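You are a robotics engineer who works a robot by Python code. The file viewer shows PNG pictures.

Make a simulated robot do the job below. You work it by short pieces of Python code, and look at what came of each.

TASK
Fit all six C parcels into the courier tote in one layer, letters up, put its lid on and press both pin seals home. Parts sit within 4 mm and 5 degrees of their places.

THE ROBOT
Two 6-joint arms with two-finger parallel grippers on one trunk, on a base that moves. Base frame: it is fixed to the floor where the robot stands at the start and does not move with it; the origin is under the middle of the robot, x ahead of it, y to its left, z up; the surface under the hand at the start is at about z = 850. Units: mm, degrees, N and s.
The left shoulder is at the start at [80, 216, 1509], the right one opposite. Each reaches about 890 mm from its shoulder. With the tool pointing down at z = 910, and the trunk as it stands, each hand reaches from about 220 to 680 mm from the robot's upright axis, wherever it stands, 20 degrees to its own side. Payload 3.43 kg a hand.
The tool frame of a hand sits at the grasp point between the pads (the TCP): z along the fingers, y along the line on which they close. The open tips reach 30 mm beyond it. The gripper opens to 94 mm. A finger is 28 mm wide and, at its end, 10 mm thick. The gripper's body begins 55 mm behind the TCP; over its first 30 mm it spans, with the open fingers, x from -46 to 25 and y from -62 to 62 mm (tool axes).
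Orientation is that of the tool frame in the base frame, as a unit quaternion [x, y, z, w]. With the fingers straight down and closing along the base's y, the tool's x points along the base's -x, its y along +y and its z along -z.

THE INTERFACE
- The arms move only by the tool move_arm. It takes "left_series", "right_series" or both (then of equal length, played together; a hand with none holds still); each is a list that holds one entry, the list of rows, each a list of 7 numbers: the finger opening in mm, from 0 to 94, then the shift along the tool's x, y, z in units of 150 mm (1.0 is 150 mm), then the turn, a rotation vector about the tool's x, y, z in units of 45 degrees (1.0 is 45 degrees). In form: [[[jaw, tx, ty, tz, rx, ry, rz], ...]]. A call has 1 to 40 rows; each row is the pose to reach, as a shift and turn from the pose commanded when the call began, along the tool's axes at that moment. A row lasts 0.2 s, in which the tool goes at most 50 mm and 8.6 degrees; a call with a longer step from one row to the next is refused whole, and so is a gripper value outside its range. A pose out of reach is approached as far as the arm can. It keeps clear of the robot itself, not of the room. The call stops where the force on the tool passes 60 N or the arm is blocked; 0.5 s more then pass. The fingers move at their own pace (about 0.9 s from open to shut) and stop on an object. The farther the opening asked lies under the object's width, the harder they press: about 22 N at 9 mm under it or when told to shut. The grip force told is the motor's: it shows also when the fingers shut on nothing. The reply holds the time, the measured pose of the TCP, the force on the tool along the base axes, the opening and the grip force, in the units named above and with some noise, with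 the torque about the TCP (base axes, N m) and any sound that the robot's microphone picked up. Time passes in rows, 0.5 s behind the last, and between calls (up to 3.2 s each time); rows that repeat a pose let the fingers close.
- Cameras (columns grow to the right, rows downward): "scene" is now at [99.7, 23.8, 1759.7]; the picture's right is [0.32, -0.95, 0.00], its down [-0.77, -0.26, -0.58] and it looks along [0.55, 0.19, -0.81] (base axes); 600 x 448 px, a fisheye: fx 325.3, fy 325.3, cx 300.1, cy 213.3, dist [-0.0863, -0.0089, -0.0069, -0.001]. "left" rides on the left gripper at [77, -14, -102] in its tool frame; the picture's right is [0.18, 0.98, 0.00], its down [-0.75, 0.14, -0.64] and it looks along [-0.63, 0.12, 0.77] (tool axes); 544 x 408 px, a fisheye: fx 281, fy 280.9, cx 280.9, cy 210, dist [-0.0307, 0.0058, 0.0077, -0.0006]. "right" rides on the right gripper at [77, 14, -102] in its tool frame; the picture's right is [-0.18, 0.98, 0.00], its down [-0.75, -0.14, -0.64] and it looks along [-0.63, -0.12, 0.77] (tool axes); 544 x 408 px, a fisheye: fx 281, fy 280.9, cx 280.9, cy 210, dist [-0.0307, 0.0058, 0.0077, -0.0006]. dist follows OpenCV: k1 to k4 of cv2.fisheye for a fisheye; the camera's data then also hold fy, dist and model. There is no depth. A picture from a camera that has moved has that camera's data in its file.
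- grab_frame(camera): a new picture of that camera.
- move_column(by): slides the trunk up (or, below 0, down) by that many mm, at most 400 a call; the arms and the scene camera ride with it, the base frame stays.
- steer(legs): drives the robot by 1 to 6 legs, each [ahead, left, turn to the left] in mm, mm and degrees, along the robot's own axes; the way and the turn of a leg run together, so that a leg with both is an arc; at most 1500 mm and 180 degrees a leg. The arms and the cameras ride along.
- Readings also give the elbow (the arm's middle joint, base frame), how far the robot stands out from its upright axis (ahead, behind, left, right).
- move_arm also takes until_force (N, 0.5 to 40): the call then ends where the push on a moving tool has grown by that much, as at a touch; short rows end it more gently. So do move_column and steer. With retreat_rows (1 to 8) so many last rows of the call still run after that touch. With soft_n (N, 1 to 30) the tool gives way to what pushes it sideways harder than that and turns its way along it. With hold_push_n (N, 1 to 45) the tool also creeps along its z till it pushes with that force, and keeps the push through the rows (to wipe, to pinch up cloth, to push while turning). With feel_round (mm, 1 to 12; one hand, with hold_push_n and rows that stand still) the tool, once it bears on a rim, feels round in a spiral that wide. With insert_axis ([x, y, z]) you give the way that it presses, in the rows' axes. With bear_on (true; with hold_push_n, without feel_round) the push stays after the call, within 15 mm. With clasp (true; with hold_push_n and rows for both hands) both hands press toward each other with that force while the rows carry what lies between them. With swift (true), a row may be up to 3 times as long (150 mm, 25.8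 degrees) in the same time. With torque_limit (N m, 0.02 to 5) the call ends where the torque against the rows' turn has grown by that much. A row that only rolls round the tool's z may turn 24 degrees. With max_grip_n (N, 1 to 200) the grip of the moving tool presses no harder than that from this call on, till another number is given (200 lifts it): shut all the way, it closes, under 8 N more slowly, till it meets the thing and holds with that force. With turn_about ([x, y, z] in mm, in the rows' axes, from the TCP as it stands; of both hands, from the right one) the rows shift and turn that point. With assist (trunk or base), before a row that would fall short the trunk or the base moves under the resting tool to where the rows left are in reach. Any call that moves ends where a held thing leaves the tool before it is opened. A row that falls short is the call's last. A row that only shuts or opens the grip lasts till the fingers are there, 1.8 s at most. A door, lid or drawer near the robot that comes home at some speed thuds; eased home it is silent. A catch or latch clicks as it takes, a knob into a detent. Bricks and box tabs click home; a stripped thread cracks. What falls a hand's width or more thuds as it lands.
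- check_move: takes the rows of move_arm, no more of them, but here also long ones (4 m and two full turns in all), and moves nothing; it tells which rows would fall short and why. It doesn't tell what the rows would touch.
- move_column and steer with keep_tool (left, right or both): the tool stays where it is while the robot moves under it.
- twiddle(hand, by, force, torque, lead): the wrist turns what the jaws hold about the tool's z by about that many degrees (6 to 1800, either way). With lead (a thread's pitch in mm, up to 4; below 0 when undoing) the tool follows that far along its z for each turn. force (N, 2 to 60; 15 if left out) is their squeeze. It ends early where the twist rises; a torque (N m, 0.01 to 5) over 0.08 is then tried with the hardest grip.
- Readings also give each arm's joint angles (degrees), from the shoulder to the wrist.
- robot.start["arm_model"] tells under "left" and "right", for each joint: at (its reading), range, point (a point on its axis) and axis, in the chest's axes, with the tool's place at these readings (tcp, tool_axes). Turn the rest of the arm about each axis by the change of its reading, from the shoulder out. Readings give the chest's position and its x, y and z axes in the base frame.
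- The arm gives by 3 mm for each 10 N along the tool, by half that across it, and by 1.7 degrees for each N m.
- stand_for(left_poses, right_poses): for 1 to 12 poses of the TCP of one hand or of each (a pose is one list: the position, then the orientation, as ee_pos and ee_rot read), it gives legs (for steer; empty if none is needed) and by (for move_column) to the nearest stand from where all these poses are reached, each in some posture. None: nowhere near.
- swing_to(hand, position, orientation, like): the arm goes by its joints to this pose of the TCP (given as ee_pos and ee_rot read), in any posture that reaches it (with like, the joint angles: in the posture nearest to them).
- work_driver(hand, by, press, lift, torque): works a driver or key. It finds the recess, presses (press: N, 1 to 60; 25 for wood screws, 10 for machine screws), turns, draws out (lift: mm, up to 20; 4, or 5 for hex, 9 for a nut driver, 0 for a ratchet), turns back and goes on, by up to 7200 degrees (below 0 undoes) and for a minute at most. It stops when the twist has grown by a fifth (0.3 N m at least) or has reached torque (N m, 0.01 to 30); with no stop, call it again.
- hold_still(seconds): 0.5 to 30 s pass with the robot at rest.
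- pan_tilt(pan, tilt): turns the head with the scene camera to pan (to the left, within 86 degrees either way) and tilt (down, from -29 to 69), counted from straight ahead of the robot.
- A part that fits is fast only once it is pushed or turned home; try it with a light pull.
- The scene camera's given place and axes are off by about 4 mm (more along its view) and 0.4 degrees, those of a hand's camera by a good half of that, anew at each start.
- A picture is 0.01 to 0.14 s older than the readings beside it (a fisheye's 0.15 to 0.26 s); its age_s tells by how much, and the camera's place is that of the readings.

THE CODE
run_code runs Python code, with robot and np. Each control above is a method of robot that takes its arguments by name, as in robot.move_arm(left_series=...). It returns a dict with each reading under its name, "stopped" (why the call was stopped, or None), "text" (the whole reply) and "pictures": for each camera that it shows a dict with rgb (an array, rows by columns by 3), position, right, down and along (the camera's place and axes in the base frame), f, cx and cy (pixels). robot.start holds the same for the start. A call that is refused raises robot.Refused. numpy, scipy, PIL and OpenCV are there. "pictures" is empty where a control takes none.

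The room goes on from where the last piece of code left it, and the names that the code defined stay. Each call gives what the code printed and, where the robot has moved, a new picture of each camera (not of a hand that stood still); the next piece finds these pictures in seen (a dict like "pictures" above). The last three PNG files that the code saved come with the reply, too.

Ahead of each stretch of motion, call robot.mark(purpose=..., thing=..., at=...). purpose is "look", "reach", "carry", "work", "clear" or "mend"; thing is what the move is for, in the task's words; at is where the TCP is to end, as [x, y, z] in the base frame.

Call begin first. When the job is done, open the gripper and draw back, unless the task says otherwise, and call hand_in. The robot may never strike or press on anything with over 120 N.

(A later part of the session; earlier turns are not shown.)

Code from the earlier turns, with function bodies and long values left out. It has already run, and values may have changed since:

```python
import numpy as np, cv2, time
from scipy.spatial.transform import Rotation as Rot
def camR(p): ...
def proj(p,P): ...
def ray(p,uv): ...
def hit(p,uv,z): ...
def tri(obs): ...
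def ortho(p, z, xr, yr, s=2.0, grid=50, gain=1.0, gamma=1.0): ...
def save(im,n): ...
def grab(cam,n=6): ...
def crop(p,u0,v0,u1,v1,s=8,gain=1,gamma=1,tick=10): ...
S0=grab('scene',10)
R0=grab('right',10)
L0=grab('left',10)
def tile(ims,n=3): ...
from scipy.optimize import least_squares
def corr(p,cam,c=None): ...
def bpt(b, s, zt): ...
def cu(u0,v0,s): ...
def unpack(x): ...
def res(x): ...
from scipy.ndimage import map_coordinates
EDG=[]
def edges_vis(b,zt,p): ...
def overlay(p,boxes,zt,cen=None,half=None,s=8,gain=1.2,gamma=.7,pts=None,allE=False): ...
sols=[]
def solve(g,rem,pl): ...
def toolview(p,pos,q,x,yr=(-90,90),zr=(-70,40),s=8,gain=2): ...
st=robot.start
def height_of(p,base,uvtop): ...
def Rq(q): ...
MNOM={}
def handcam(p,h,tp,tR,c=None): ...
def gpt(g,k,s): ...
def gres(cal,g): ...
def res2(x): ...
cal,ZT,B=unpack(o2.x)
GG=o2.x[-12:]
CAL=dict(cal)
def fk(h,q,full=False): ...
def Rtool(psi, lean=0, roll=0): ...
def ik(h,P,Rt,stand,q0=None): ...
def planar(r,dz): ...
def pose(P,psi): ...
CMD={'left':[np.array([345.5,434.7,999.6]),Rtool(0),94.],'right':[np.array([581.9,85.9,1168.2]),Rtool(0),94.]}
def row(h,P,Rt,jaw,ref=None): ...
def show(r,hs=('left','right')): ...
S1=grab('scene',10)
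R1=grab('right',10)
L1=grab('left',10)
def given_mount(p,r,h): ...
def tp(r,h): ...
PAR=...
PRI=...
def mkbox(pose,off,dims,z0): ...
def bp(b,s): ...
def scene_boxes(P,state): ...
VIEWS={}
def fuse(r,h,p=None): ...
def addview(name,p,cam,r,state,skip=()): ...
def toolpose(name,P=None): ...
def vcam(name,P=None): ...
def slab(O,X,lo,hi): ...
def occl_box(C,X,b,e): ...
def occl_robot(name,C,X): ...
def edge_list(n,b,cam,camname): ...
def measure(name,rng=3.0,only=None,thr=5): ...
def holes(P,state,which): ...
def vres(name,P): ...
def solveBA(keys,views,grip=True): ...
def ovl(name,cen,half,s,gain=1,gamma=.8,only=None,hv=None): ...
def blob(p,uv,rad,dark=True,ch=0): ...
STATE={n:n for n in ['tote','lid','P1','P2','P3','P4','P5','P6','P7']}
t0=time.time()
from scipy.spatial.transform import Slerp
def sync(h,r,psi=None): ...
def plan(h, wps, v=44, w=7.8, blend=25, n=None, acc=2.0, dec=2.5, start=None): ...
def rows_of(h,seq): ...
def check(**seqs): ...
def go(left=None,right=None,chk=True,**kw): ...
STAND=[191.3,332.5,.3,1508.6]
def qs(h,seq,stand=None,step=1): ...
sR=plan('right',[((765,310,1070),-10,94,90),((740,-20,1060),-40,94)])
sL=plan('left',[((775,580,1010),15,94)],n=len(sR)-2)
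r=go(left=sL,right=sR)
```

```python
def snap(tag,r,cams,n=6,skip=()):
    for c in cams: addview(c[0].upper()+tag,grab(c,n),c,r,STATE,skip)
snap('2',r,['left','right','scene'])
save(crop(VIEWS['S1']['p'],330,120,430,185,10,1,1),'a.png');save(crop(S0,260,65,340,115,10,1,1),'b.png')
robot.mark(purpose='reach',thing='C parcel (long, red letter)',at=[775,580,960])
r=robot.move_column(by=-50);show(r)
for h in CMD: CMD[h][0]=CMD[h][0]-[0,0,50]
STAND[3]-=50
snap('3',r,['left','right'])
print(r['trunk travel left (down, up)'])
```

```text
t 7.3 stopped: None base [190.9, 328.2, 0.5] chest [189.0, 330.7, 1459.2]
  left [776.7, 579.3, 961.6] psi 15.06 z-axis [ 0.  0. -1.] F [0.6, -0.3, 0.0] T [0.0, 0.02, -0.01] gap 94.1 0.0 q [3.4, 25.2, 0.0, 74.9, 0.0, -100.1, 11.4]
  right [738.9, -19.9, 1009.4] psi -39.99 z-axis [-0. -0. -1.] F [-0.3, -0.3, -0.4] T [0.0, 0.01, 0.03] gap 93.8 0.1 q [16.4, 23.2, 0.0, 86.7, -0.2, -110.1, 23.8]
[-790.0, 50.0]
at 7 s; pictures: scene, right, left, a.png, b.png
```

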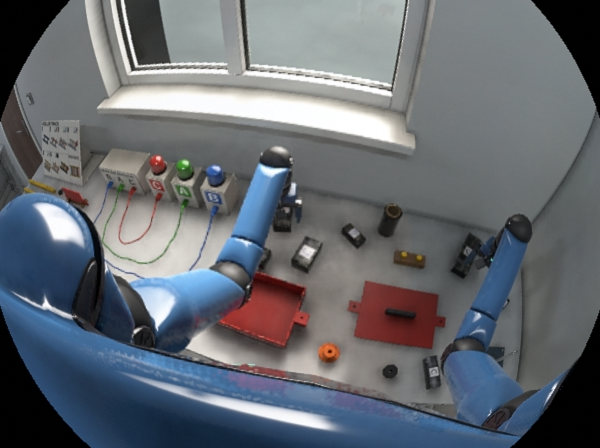

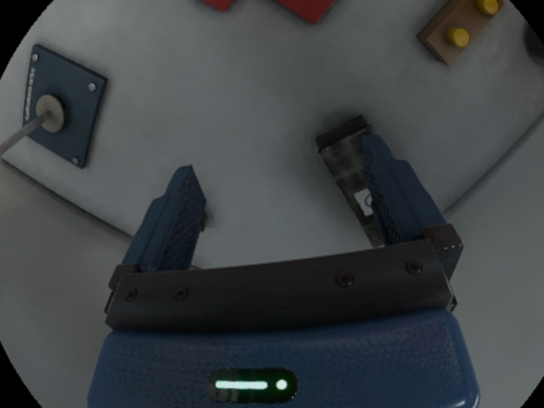

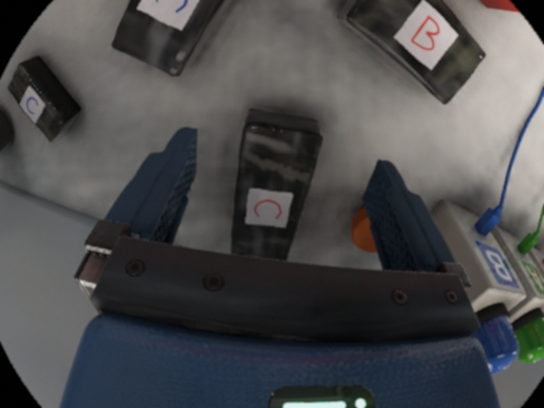

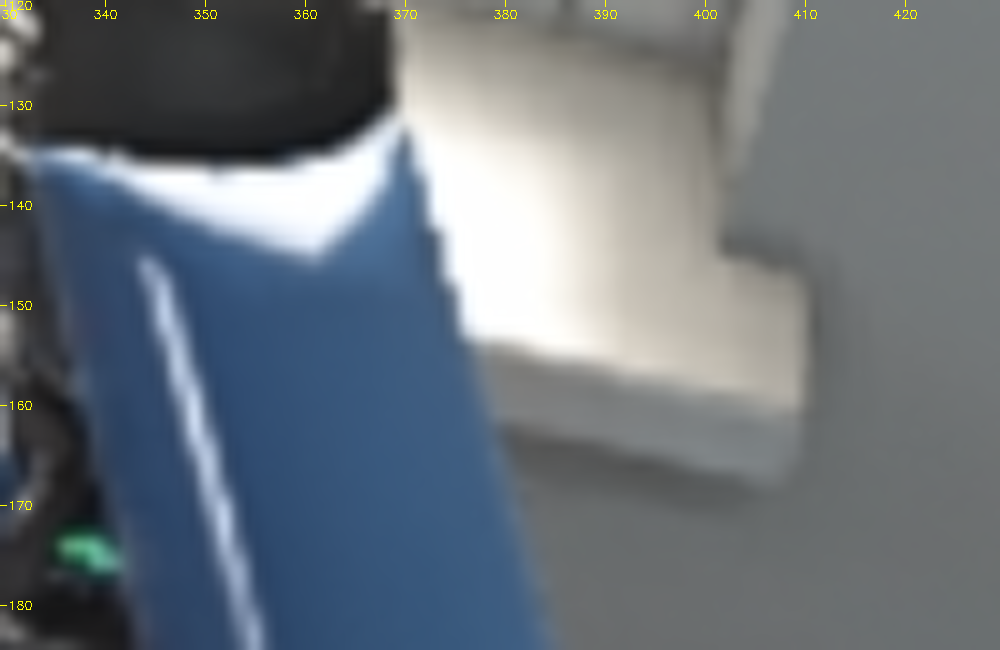

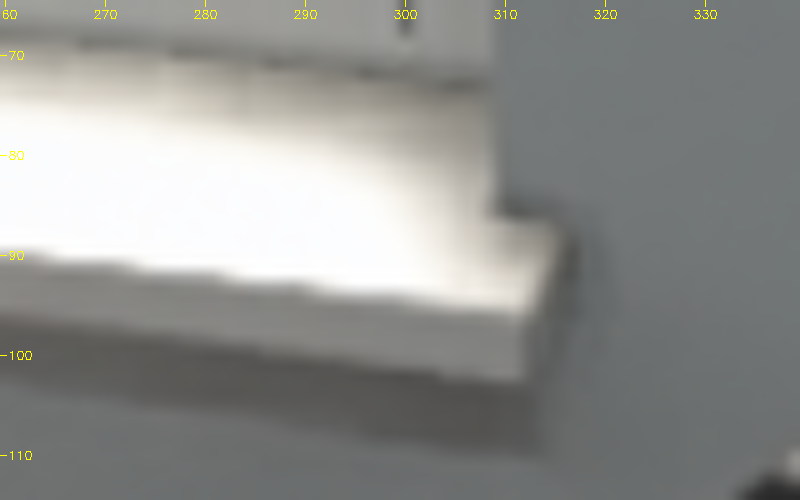

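```python
from scipy.ndimage import spline_filter
def measure(name,rng=3.0,only=None,thr=4):
    v=VIEWS[name];cam=vcam(name);bx=scene_boxes(PAR,v['state']);img=v['p']['rgb'].astype(np.float32);H,W=img.shape[:2];C=cam['position']
    if 'sp' not in v: v['sp']=[spline_filter(img[...,c]) for c in range(3)]
    for n,b in bx.items():
        if n[0]=='_' or n in v['skip'] or (only and n not in only): continue
        S=[];M=[];N=[];Wt=[]
        for s0,s1,sil in edge_list(n,b,cam,v['cam']):
            if (bp(b,(s0+s1)/2)-C)@cam['along']<0: continue
            ln=np.linalg.norm(proj(cam,bp(b,s0))-proj(cam,bp(b,s1)))
            if ln<7: continue
            k=int(np.clip(ln/6,2,14));m=min(max(2.5/ln,.06),.3);s=s0+(s1-s0)*np.linspace(m,1-m,k)[:,None]
            X=bp(b,s);uv=proj(cam,X);t=proj(cam,bp(b,s+(s1-s0)*1e-3))-uv;t/=np.linalg.norm(t,axis=1)[:,None];nn=np.stack([-t[:,1],t[:,0]],1)
            ok=(uv[:,0]>4)&(uv[:,0]<W-5)&(uv[:,1]>4)&(uv[:,1]<H-5)&(np.hypot(uv[:,0]-cam['cx'],uv[:,1]-cam['cy'])<(296 if v['cam']!='scene' else 300))&~occl_robot(name,C,X)
            rim=n in('tote','cav') and s0[2]==1 and s1[2]==1;pol=None
            if rim:
                mid=(s0+s1)/2*[1,1,0];dd=proj(cam,bp(b,s+mid*(4/(b[3]/2 if mid[0] else b[4]/2))*(1 if n=='cav' else -1)))-uv
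                wd=(dd*nn).sum(1);pol=np.sign(wd);ok&=np.abs(wd)>2.4
            for n2,b2 in bx.items():
                if n2 in('tote','cav',n): continue
                near=(n in('tote','cav','lugL','lugR','blk') and (n2[0]=='_' or n2[:3]=='lug')) or (n[:3] in('lid','tab') and n2[:3] in('lid','tab','_wx','_wy','lug')) or n2=='_fl'
                ok&=~occl_box(C,X,b2,-.6 if near else 1.0)
            if n=='tote':
                for l in('lugL','lugR'): ok&=~occl_box(X+[0,0,.01],X,bx[l],1.5)
            offs=np.arange(-rng-1,rng+1.01,.25)
            for i in np.where(ok)[0]:
                q=uv[i]+offs[:,None,None]*nn[i]+np.array([-1.5,-.5,.5,1.5])[None,:,None]*t[i]
                pr=np.stack([map_coordinates(v['sp'][c],[q[...,1],q[...,0]],order=3,prefilter=False,mode='nearest').mean(1) for c in range(3)],1)
                dp=pr[4:]-pr[:-4];g=np.linalg.norm(dp,axis=1)/np.sqrt(3);oo=offs[2:-2]
                if rim: g=(dp[:,0]-.6*dp[:,1])*pol[i]
                pk=[j for j in range(1,len(g)-1) if g[j]>=g[j-1] and g[j]>g[j+1] and g[j]>thr and abs(oo[j])<=rng]
                if not pk: continue
                j=max(pk,key=lambda j:np.sqrt(g[j])*np.exp(-.5*(oo[j]/(rng*.7))**2));d=oo[j]+.125*(g[j-1]-g[j+1])/(g[j-1]-2*g[j]+g[j+1])
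                S.append(s[i]);M.append(uv[i]+d*nn[i]);N.append(nn[i]);Wt.append(min(1,g[j]/14)*(.5 if(n[0]=='P' and not sil) else 1)*(.6 if v['cam']=='scene' else 1))
        v['obs'][n]=tuple(map(np.array,(S,M,N,Wt))) if S else None
PAR['toteD'][[0,1,3]]=[174.5,236.5,4];PAR['blk'][:]=[41,41,43,0,0];PRI['blk']=([41,41,43,0,0],[3,3,3,.3,.3]);PAR['P6D'][:2]=[137,54]
def refit(rngs=(3.5,2.2,1.8),views=None,keys=None,mv=None):
    for rng in rngs:
        for v in (mv or views or VIEWS): measure(v,rng if VIEWS[v]['cam']!='scene' else min(rng,1.8))
        s=solveBA(keys or list(PAR),views or list(VIEWS))
    print('cost',round(s.cost,1),len(s.fun))
refit()
for k in PAR: print(k,PAR[k])
print('sill low corner',tri([(vcam('S0'),(312,102.8)),(vcam('S1'),(408,168.3))]),'top',tri([(vcam('S0'),(312.3,95.8)),(vcam('S1'),(409.5,161))]))
save(ovl('L3',(272,130),272,3,hv=135,gain=1.3),'a.png');save(ovl('L3','P6',90,6,gain=1.5,gamma=.6),'b.png');save(ovl('L1',(0,0),130,5),'c.png')
```

```text
cost 214.3 1940
scene [ 3.17  1.22 -4.54 -0.2   0.14 -0.11]
left [-3.11 -0.56  6.25  0.   -0.12  0.2 ]
right [ 2.13 -2.4  -2.84 -0.   -0.07  0.02]
zt [850.71]
g [ 13.94 -13.15  47.49  29.41  24.32  39.35  21.6  -63.61  23.65  46.99 -55.01 -73.7 ]
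tote [519.32 559.63   0.42]
toteD [172.54 235.62  51.27   3.8   31.8   32.32  23.64]
blk [39.94 41.69 42.33 -0.    0.04]
lid [619.8  166.99   4.3 ]
lidD [175.   236.76   4.6   32.94  32.89]
hole [134.04]
P1 [467.54  29.66  21.08]
P1D [96.84 33.69 27.75]
P2 [ 731.88 -191.09  -37.85]
P2D [52.71 33.57 25.32]
P3 [876.61 -28.93 -18.62]
P3D [157.15  54.78  30.51]
P4 [830.3  363.68  56.84]
P4D [74.36 33.1  26.83]
P5 [720.3  478.91  -8.89]
P5D [95.76 55.89 32.61]
P6 [844.43 596.71  14.98]
P6D [135.57  54.83  33.34]
P7 [670.42 630.35  83.58]
P7D [97.45 54.36 27.8 ]
n_S0 [-0.06 -0.08  0.03  0.02 -0.02  0.01]
n_R0 [-0.35  0.31  0.06 -0.    0.02  0.02]
n_L0 [ 0.08  0.32  0.15 -0.01 -0.    0.08]
n_S1 [ 0.23  0.16 -0.2  -0.06  0.06 -0.01]
n_R1 [-0.24 -0.38  0.11 -0.02  0.01 -0.16]
n_L1 [-1.11 -0.09 -0.34  0.05  0.04 -0.  ]
n_L2 [ 0.21 -0.4  -0.11 -0.01 -0.01 -0.05]
n_R2 [ 0.33  0.81 -0.07  0.02 -0.01  0.01]
n_S2 [-0.07 -0.03  0.13  0.02 -0.03 -0.01]
n_L3 [ 0.02  0.26  0.01  0.01 -0.02 -0.03]
n_R3 [ 0.91 -0.6   0.12 -0.01 -0.03 -0.02]
sill low corner (array([ 933.84,  262.56, 1151.89]), [array([-0.06,  0.09]), array([ 0.07, -0.11])]) top (array([ 939.44,  264.36, 1175.61]), [array([-0.2,  0.3]), array([ 0.25, -0.35])])
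at 7 s; pictures: a.png, b.png, c.png
```

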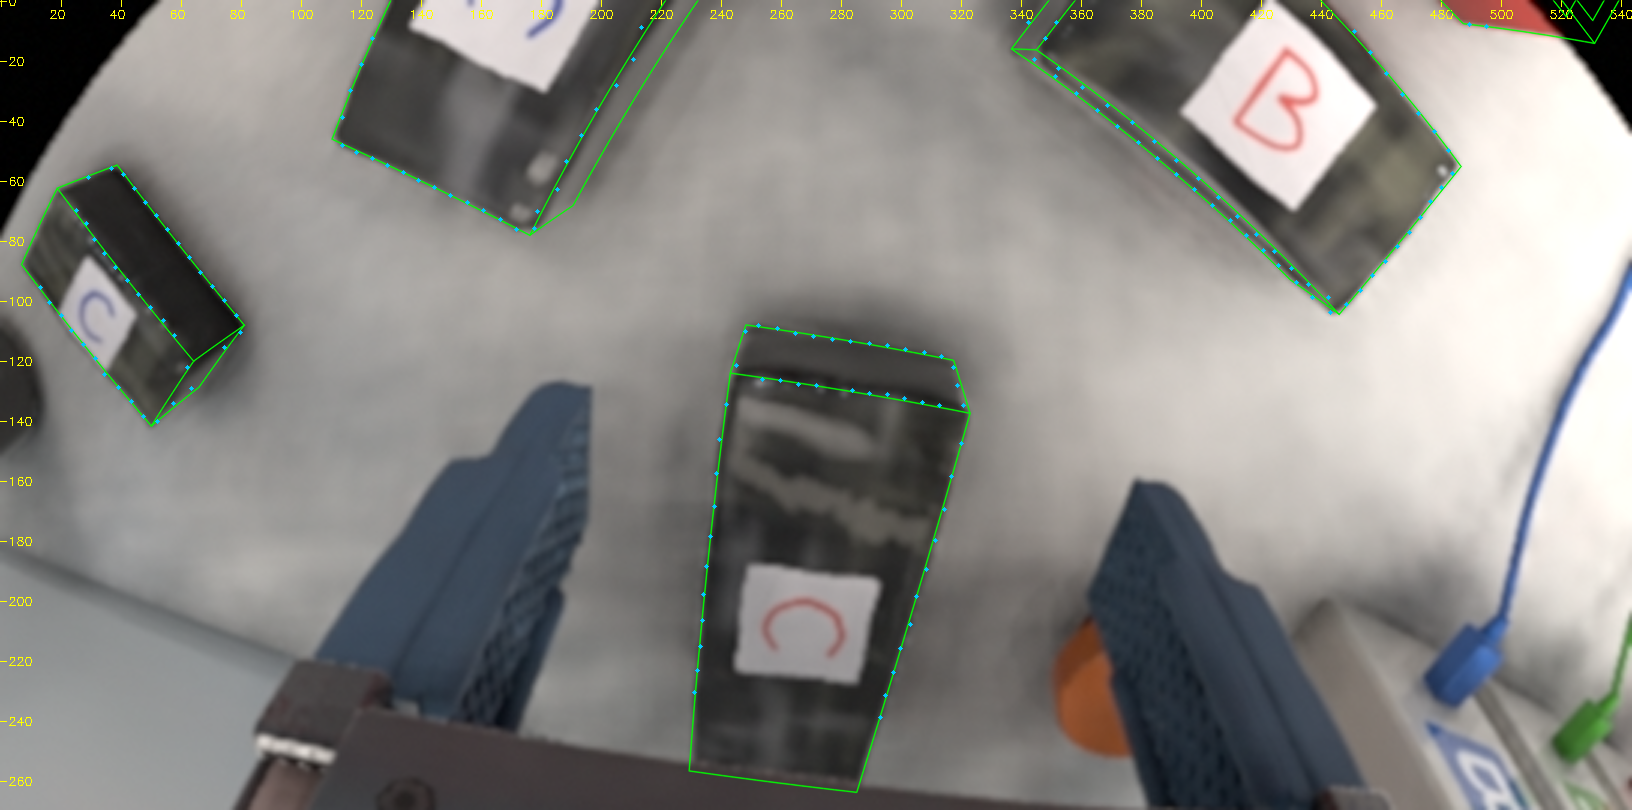

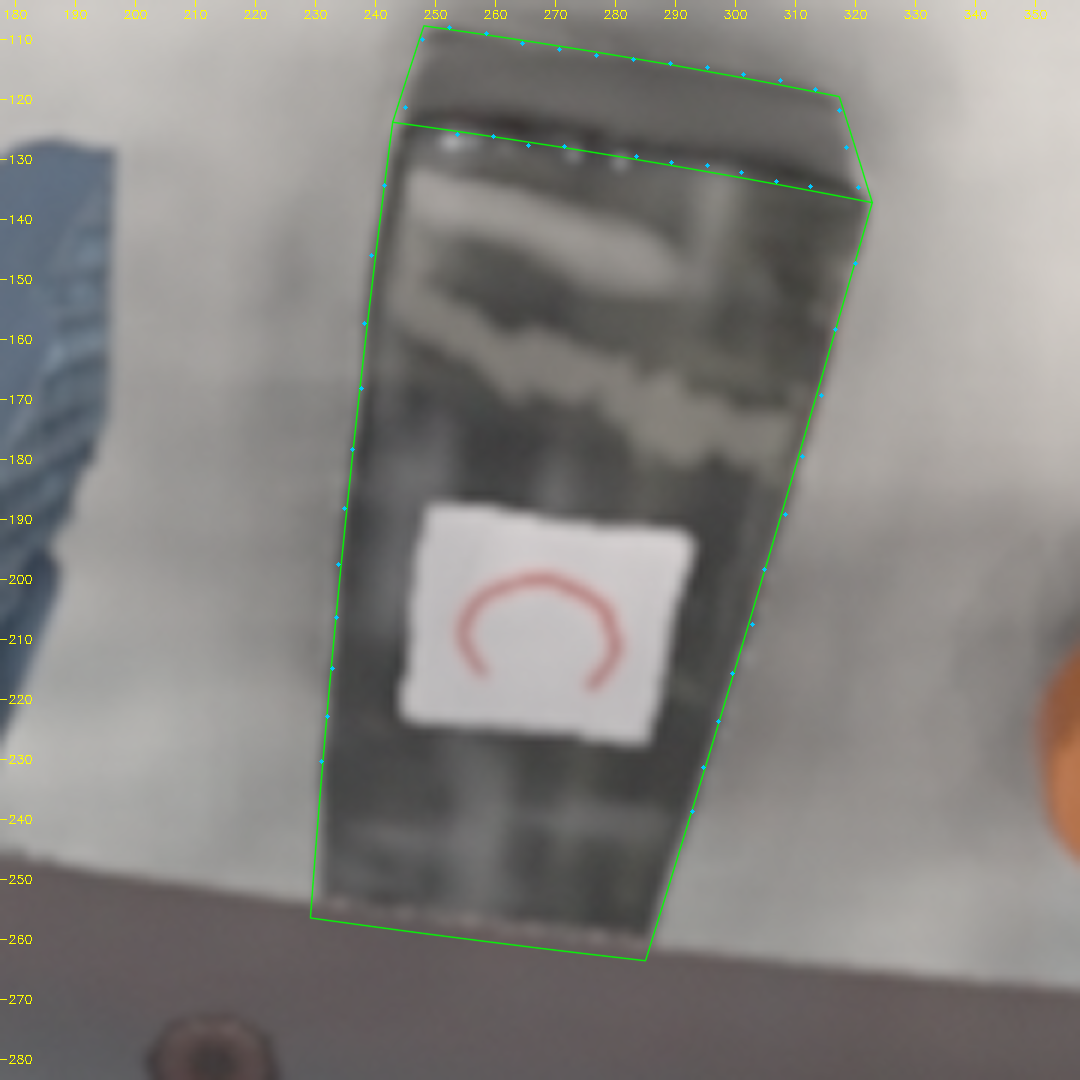

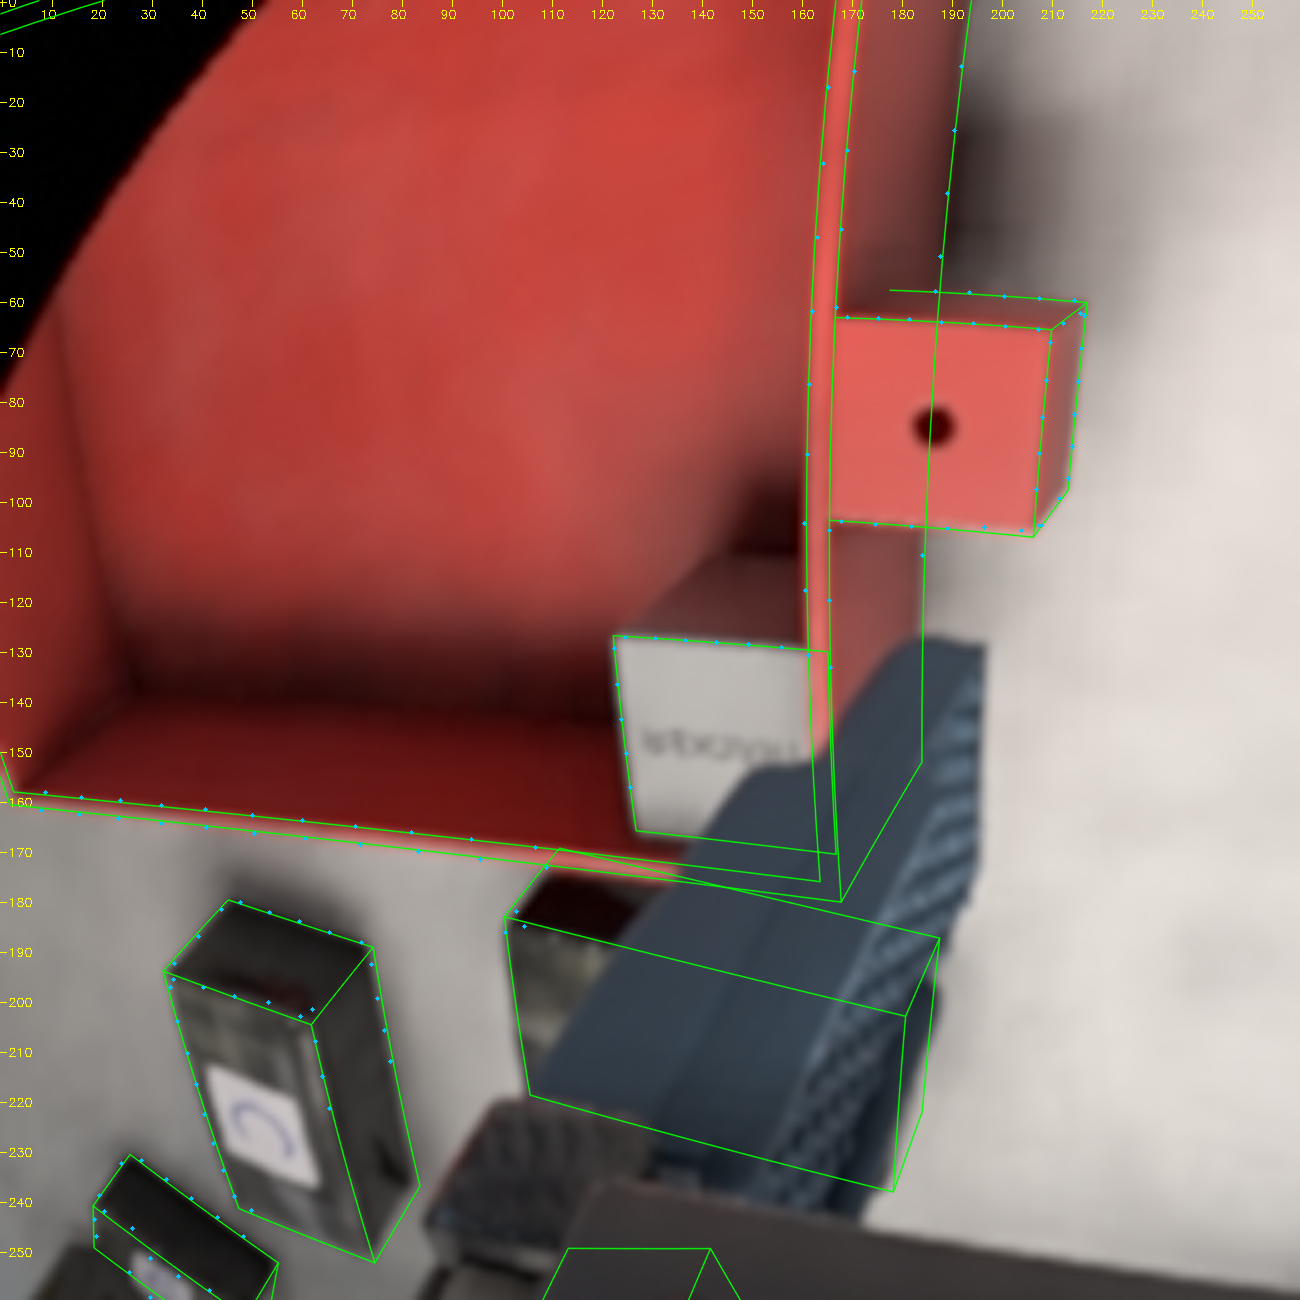

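```python
def err(name):
    h=VIEWS[name]['cam'];return toolpose(name)[0]-CMD[h][0]
def T(lx,ly,z,key='tote'):
    t=PAR[key];a=np.radians(t[2]);return np.array([t[0]+np.cos(a)*lx-np.sin(a)*ly,t[1]+np.sin(a)*lx+np.cos(a)*ly,z])
PITCH=20.7
CELL={n:((4-i-a/2)*PITCH,(5.5-j-b/2)*PITCH) for n,(i,j,a,b) in sols[0][1].items()};print(CELL)
e=err('L3');print(e)
g=np.array([*PAR['P6'][:2],901.])-e;ps=PAR['P6'][2]
s=plan('left',[(g+[-12,-3,28],ps,76,25),(g,ps,76)],v=30)
s+=[(g,Rtool(ps),44)]
robot.mark(purpose='reach',thing='C parcel (long, red letter)',at=g.tolist())
r=go(left=s)
snap('4',r,['left'])
if 49<r['left_finger_gap']<58:
    hv=T(CELL['P6'][0]-11,CELL['P6'][1],966)
    s=plan('left',[(g+[-6,-2,45],ps,44,30),((720,560,985),45,44,80),(hv,90.4,44)],v=40)
    robot.mark(purpose='carry',thing='C parcel (long, red letter)',at=hv.tolist())
    r=go(left=s)
```

```text
{'P1': (np.float64(31.049999999999997), np.float64(51.75)), 'P6': (np.float64(51.75), np.float64(-41.4)), 'P2': (np.float64(10.35), np.float64(93.14999999999999)), 'P4': (np.float64(0.0), np.float64(-10.35)), 'P5': (np.float64(-31.049999999999997), np.float64(-82.8)), 'P3': (np.float64(-51.75), np.float64(31.049999999999997))}
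[ 2.39 -0.39  1.63]
check: every row is in reach {'left': 7}
t 9.6 stopped: None base [190.8, 328.3, 0.5] chest [189.3, 330.9, 1459.1]
  left [841.9, 595.7, 899.2] psi 15.06 z-axis [ 0. -0. -1.] F [0.3, -0.2, -0.7] T [-0.03, -0.06, 0.02] gap 59.3 22.7 q [4.7, 44.1, 0.0, 30.7, 0.2, -74.7, 10.0]
  extra {"left joints allow a turn about the tool's z of": [180.0, -160.0]}
  cmd left [842.05 597.1  899.37] err [-0.15 -1.4  -0.17]
  text: ["left joints allow a turn about the tool's z of: [180.0, -160.0]"]
at 10 s; pictures: scene, left
```

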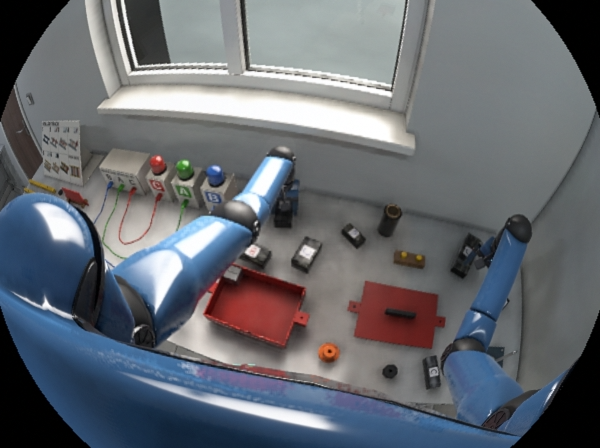

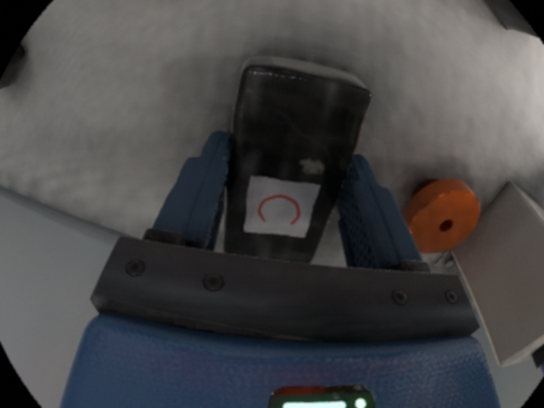

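```python
measure('L4',4,only=['P6']);s=solveBA(['P6','n_L4'],['L4'],False);measure('L4',2.5,only=['P6']);s=solveBA(['P6','n_L4'],['L4'],False);print(PAR['P6'],toolpose('L4')[0])
save(ovl('L4',(290,160),130,5,gain=2,gamma=.6,only=['P6']),'a.png')
save(crop(VIEWS['L4']['p'],160,40,420,280,6,2.2,.6),'b.png')
cam=vcam('L4');P,Rt=toolpose('L4')
save(toolview(cam,P,Rot.from_matrix(Rt).as_quat(),14,gain=2.2),'c.png')
```

```text
[840.24 595.01  15.11] [843.37 596.52 899.72]
at 10 s; pictures: a.png, b.png, c.png
```

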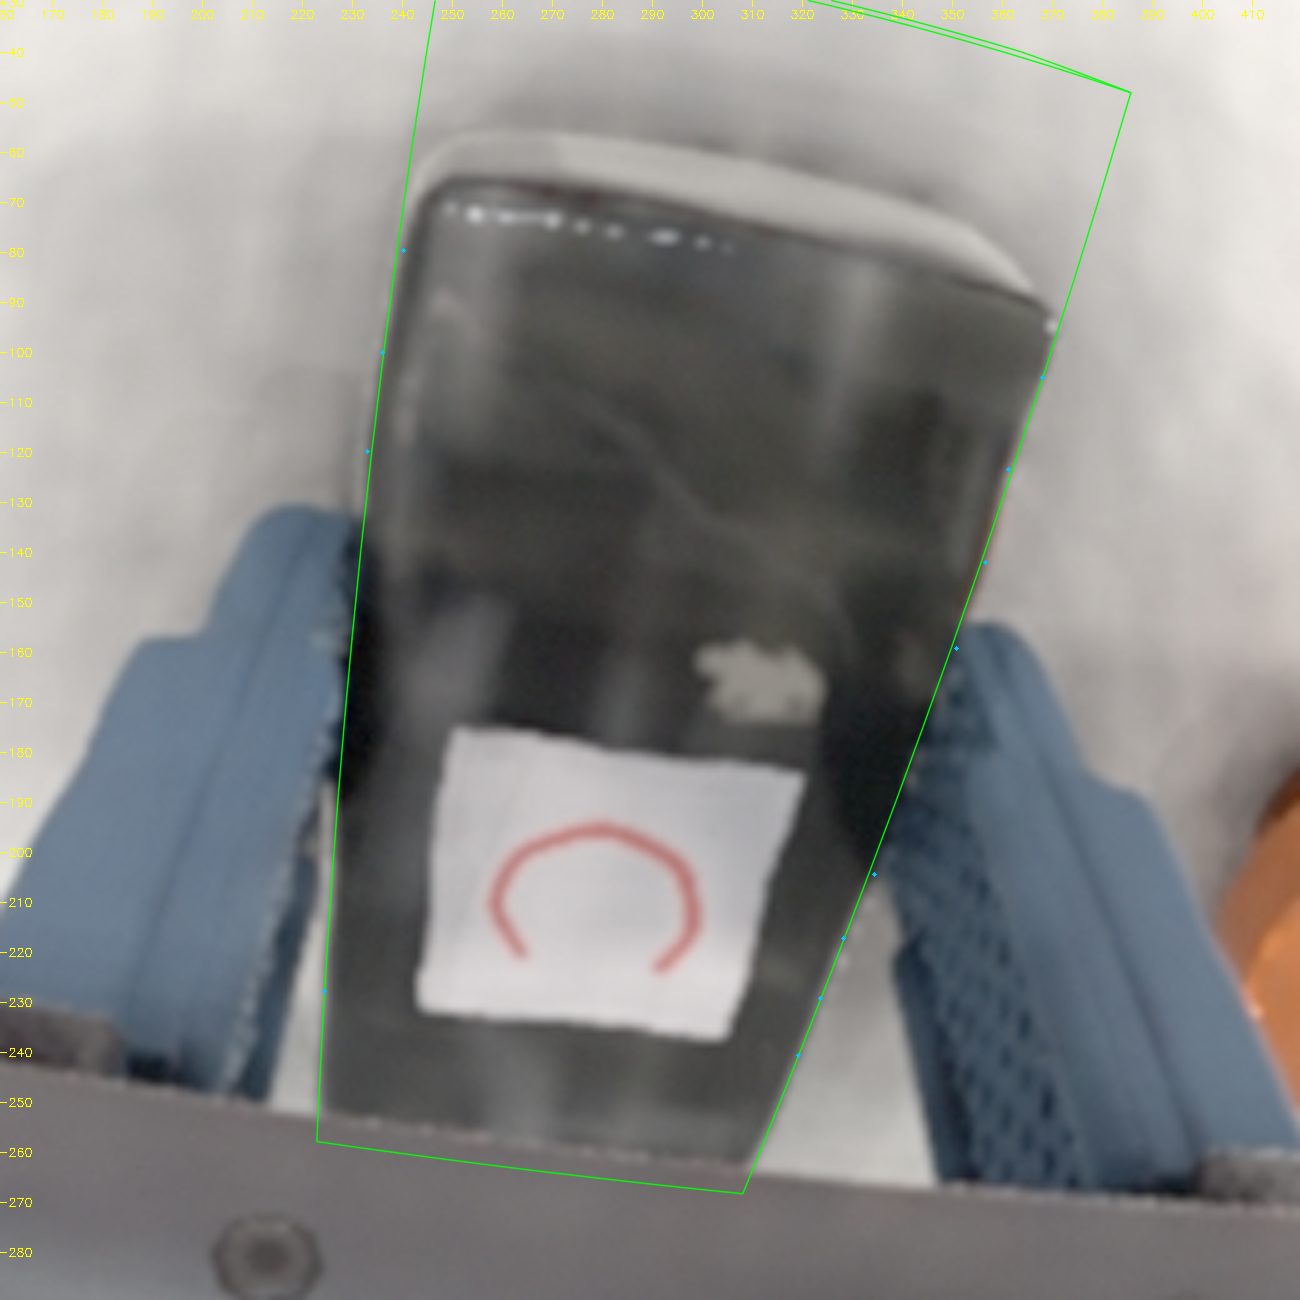

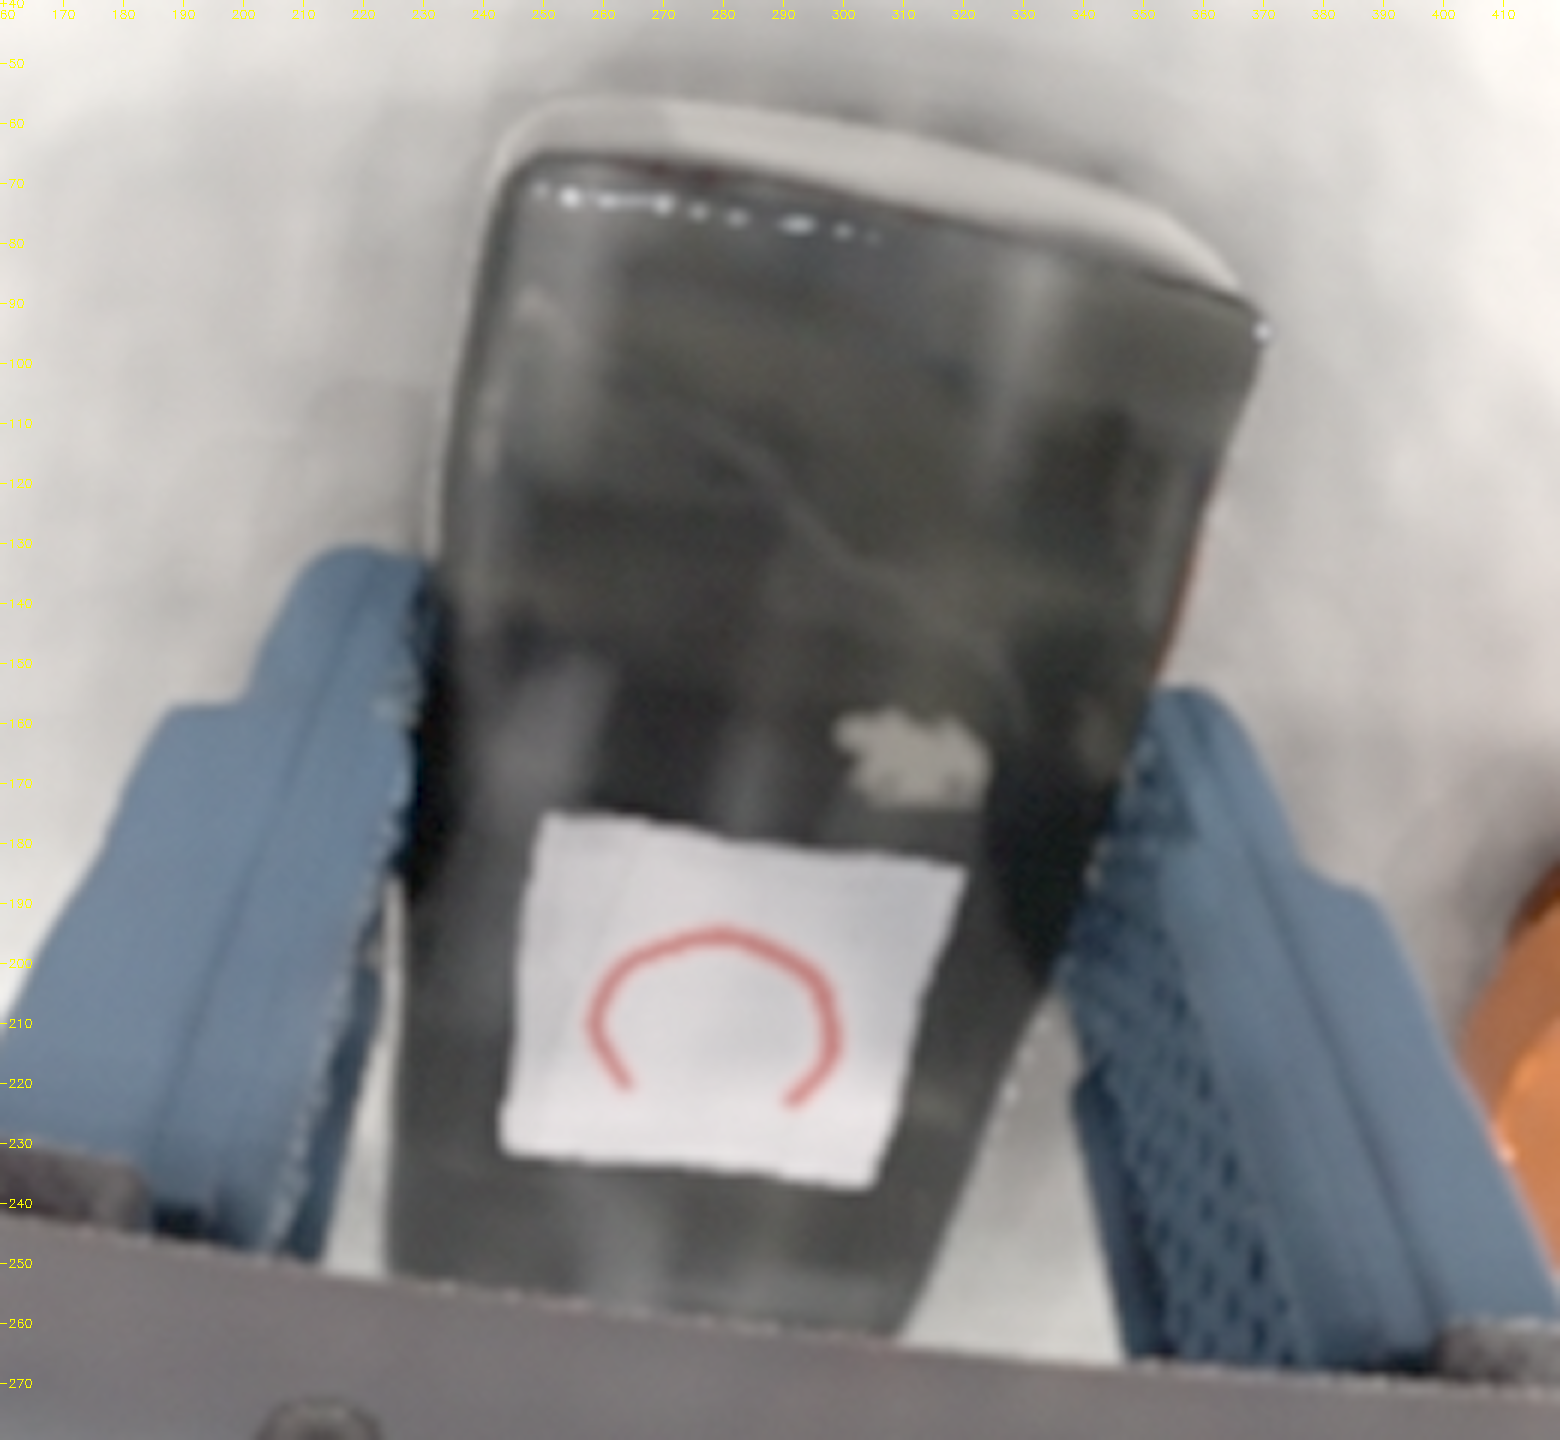

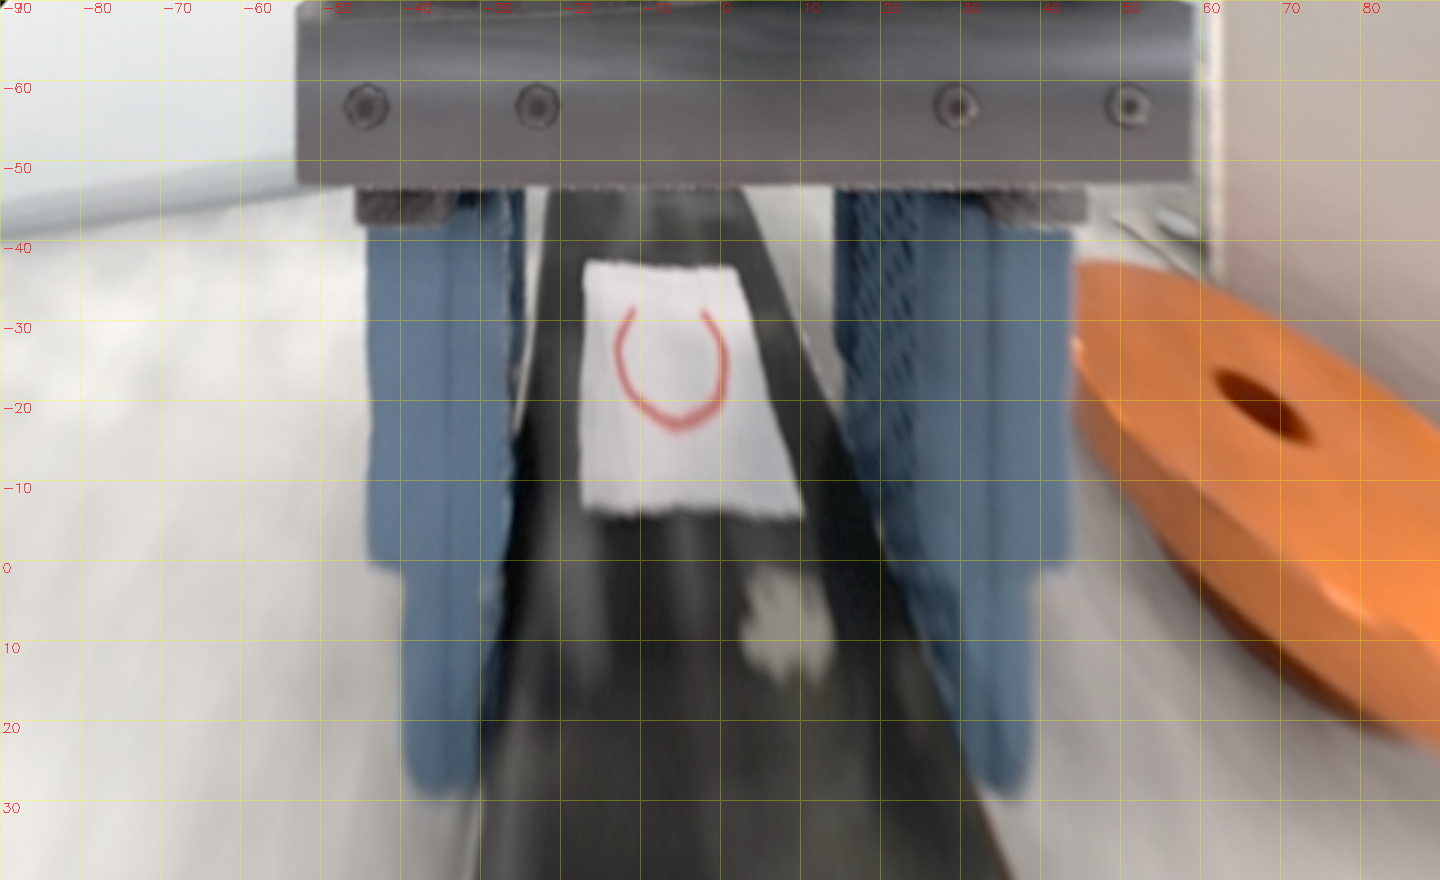

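```python
PAR['P6'][:]=[844.43,596.71,14.98];PAR['n_L4'][:]=0
snap('4',r,['scene'])
save(ovl('L4',(272,150),272,3,hv=150,gain=1.8,gamma=.7),'a.png')
save(tile([ovl('S4','P6',45,8,gain=1.5,gamma=.6),ovl('S2','P6',45,8,gain=1.5,gamma=.6)],2),'b.png')
for v,uv in (('L3',(267,208)),('L2',(269,175.5)),('L4',(280,208))): print(v,hit(vcam(v),uv,884))
print('gear hole',hit(vcam('L4'),(445,226),870),tri([(vcam('R1'),(461,97)),(vcam('S1'),(252.3,211.8))]))
print(hit(vcam('L4'),[(244,68),(371,94)],884),hit(vcam('L4'),[(252,57),(353,75)],851))
print(bp(scene_boxes(PAR,STATE)['P6'],[(-1,-1,1),(-1,1,1)]))
```

```text
L3 [845.68 596.62 884.  ]
L2 [845.59 597.   884.  ]
L4 [860.85 601.28 884.  ]
gear hole [835.59 718.93 870.  ] (array([832.26, 706.96, 876.35]), [array([-0.3 , -0.34]), array([-0.07, -0.21])])
[[802.13 557.73 884.  ]
 [788.35 609.14 884.  ]] [[802.41 557.83 851.  ]
 [787.57 608.58 851.  ]]
[[786.03 552.71 884.04]
 [771.86 605.67 884.04]]
at 10 s; pictures: a.png, b.png
```

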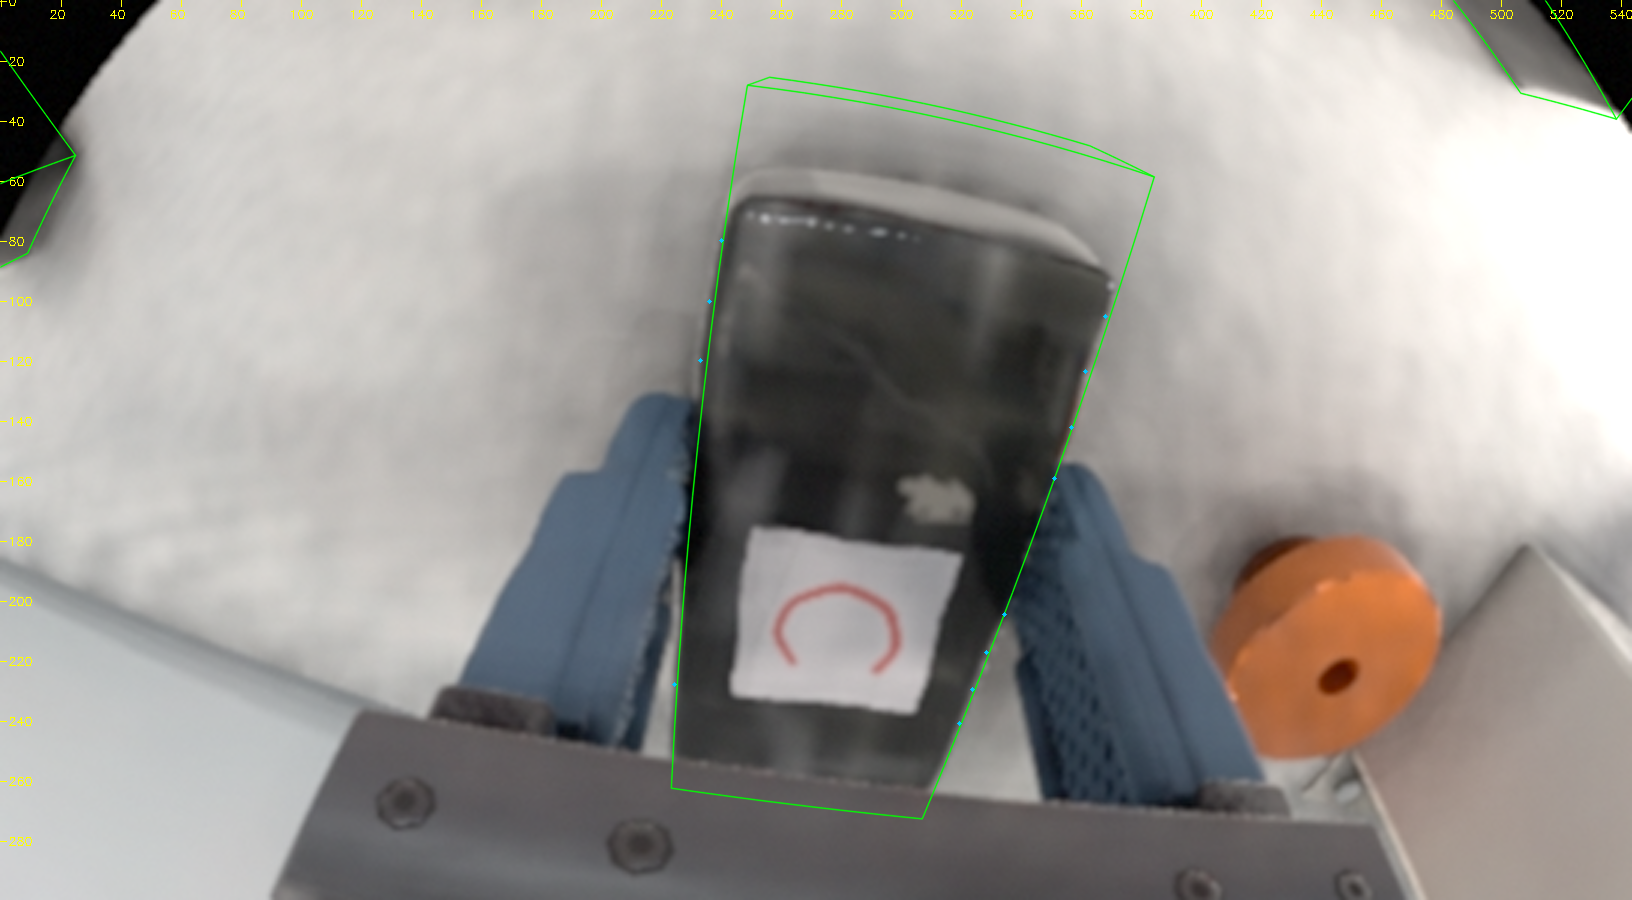

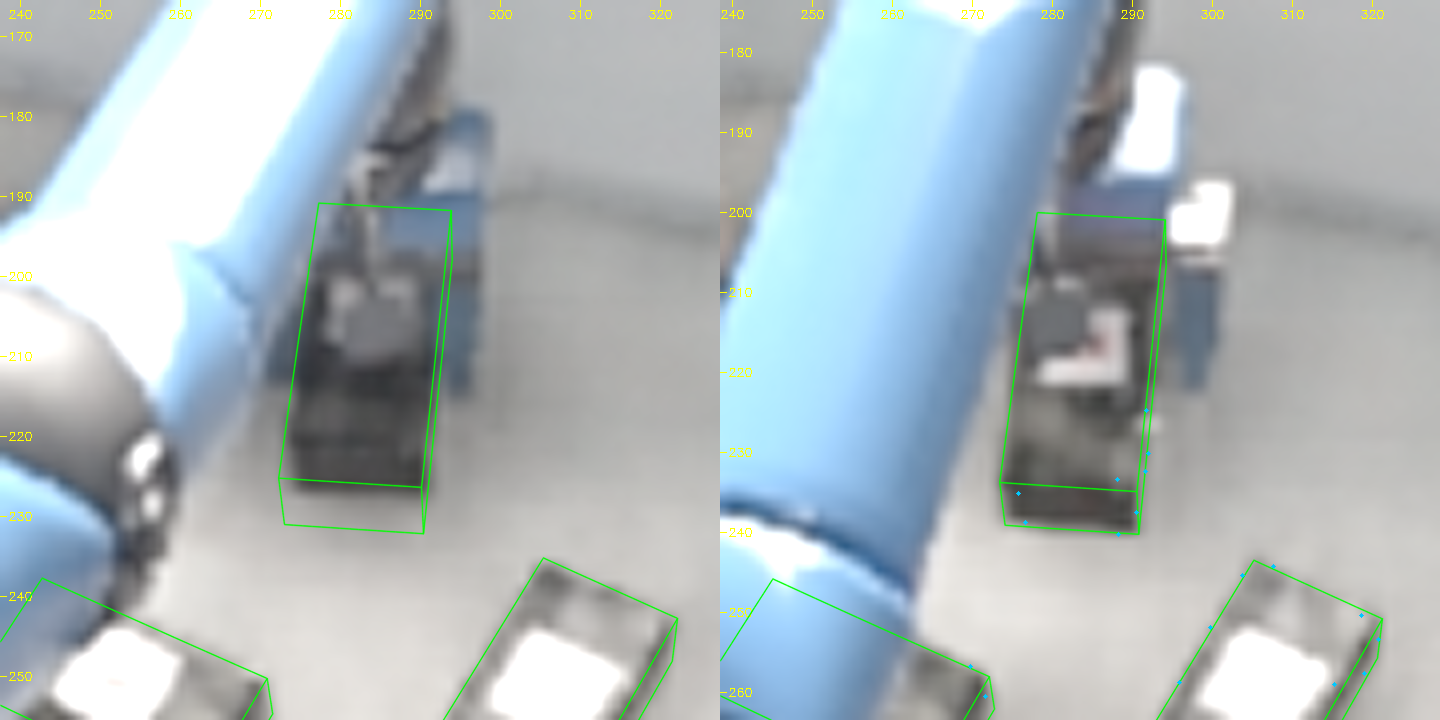

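```python
def quad(p,seed,rad=45,frac=.5):
    u0=int(max(seed[0]-rad,0));v0=int(max(seed[1]-rad,0));a=p['rgb'][v0:int(seed[1]+rad),u0:int(seed[0]+rad)].max(2).astype(np.float32)
    a=cv2.resize(a,None,fx=8,fy=8,interpolation=cv2.INTER_CUBIC);su,sv=int((seed[0]-u0)*8),int((seed[1]-v0)*8)
    hi=np.percentile(a[sv-24:sv+24,su-24:su+24],80);th=hi*.68
    n,lab=cv2.connectedComponents((a>th).astype(np.uint8));m=(lab==lab[sv,su]).astype(np.uint8)
    c=max(cv2.findContours(m,cv2.RETR_EXTERNAL,cv2.CHAIN_APPROX_NONE)[0],key=len)[:,0]
    return (c+.5)/8-.5+[u0,v0]
def rect_of(cam,c,z):
    X=hit(cam,c,z)[:,:2];X=X[:,:2].astype(np.float32);m=cv2.moments(X);A=m['m00'];cen=np.array([m['m10'],m['m01']])/A
    return cen,np.sqrt(abs(A)),cv2.minAreaRect(X)[1:]
for v,sd in (('L2',(269,176)),('L3',(267,210)),('L4',(279,210)),('R1',(405,109))):
    c=quad(VIEWS[v]['p'],sd,50)
    for z in (884,879): print(v,z,rect_of(vcam(v),c,z))
cam=vcam('L4');P,Rt=toolpose('L4')
im=crop(cam,190,110,400,270,7,2.4,.55)
for pts,col in (([(14,-29.65,0),(14,-29.65,29.4),(-14,-29.65,29.4),(-14,-29.65,0)],(255,0,0)),([(14,29.65,0),(14,29.65,29.4),(-14,29.65,29.4),(-14,29.65,0)],(255,0,0))):
    uv=proj(cam,np.array(pts)@Rt.T+P);cv2.polylines(im,[np.int32((uv-[190,110]+.5)*7)],False,col,1)
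save(im,'a.png')
save(ortho(vcam('L4'),884,(770,940),(520,680),6,grid=10,gain=2.2,gamma=.6),'b.png')
save(ortho(vcam('L3'),884,(760,930),(520,680),6,grid=10,gain=1.5,gamma=.6),'c.png')
```

```text
L2 884 (array([845.23, 597.13]), np.float64(35.866974299355356), ((38.32691192626953, 35.811946868896484), 16.45168685913086))
L2 879 (array([848.26, 598.3 ]), np.float64(36.66880894149243), ((39.18372344970703, 36.612525939941406), 16.45166778564453))
L3 884 (array([845.81, 597.2 ]), np.float64(35.418455283826525), ((37.96892547607422, 35.17677307128906), 16.497303009033203))
L3 879 (array([849.68, 598.69]), np.float64(36.43467079493209), ((39.058345794677734, 36.18600845336914), 16.497190475463867))
L4 884 (array([862.05, 601.16]), np.float64(35.32504438992809), ((37.95211410522461, 35.37971496582031), 15.85949420928955))
L4 879 (array([865.84, 602.9 ]), np.float64(36.89538212000008), ((39.639312744140625, 36.952392578125), 15.858922004699707))
R1 884 (array([845.76, 597.19]), np.float64(33.72316699307922), ((35.19406509399414, 35.16917037963867), 16.900043487548828))
R1 879 (array([847.74, 599.26]), np.float64(34.159429376212486), ((35.64929962158203, 35.624176025390625), 16.900026321411133))
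at 10 s; pictures: a.png, b.png, c.png
```

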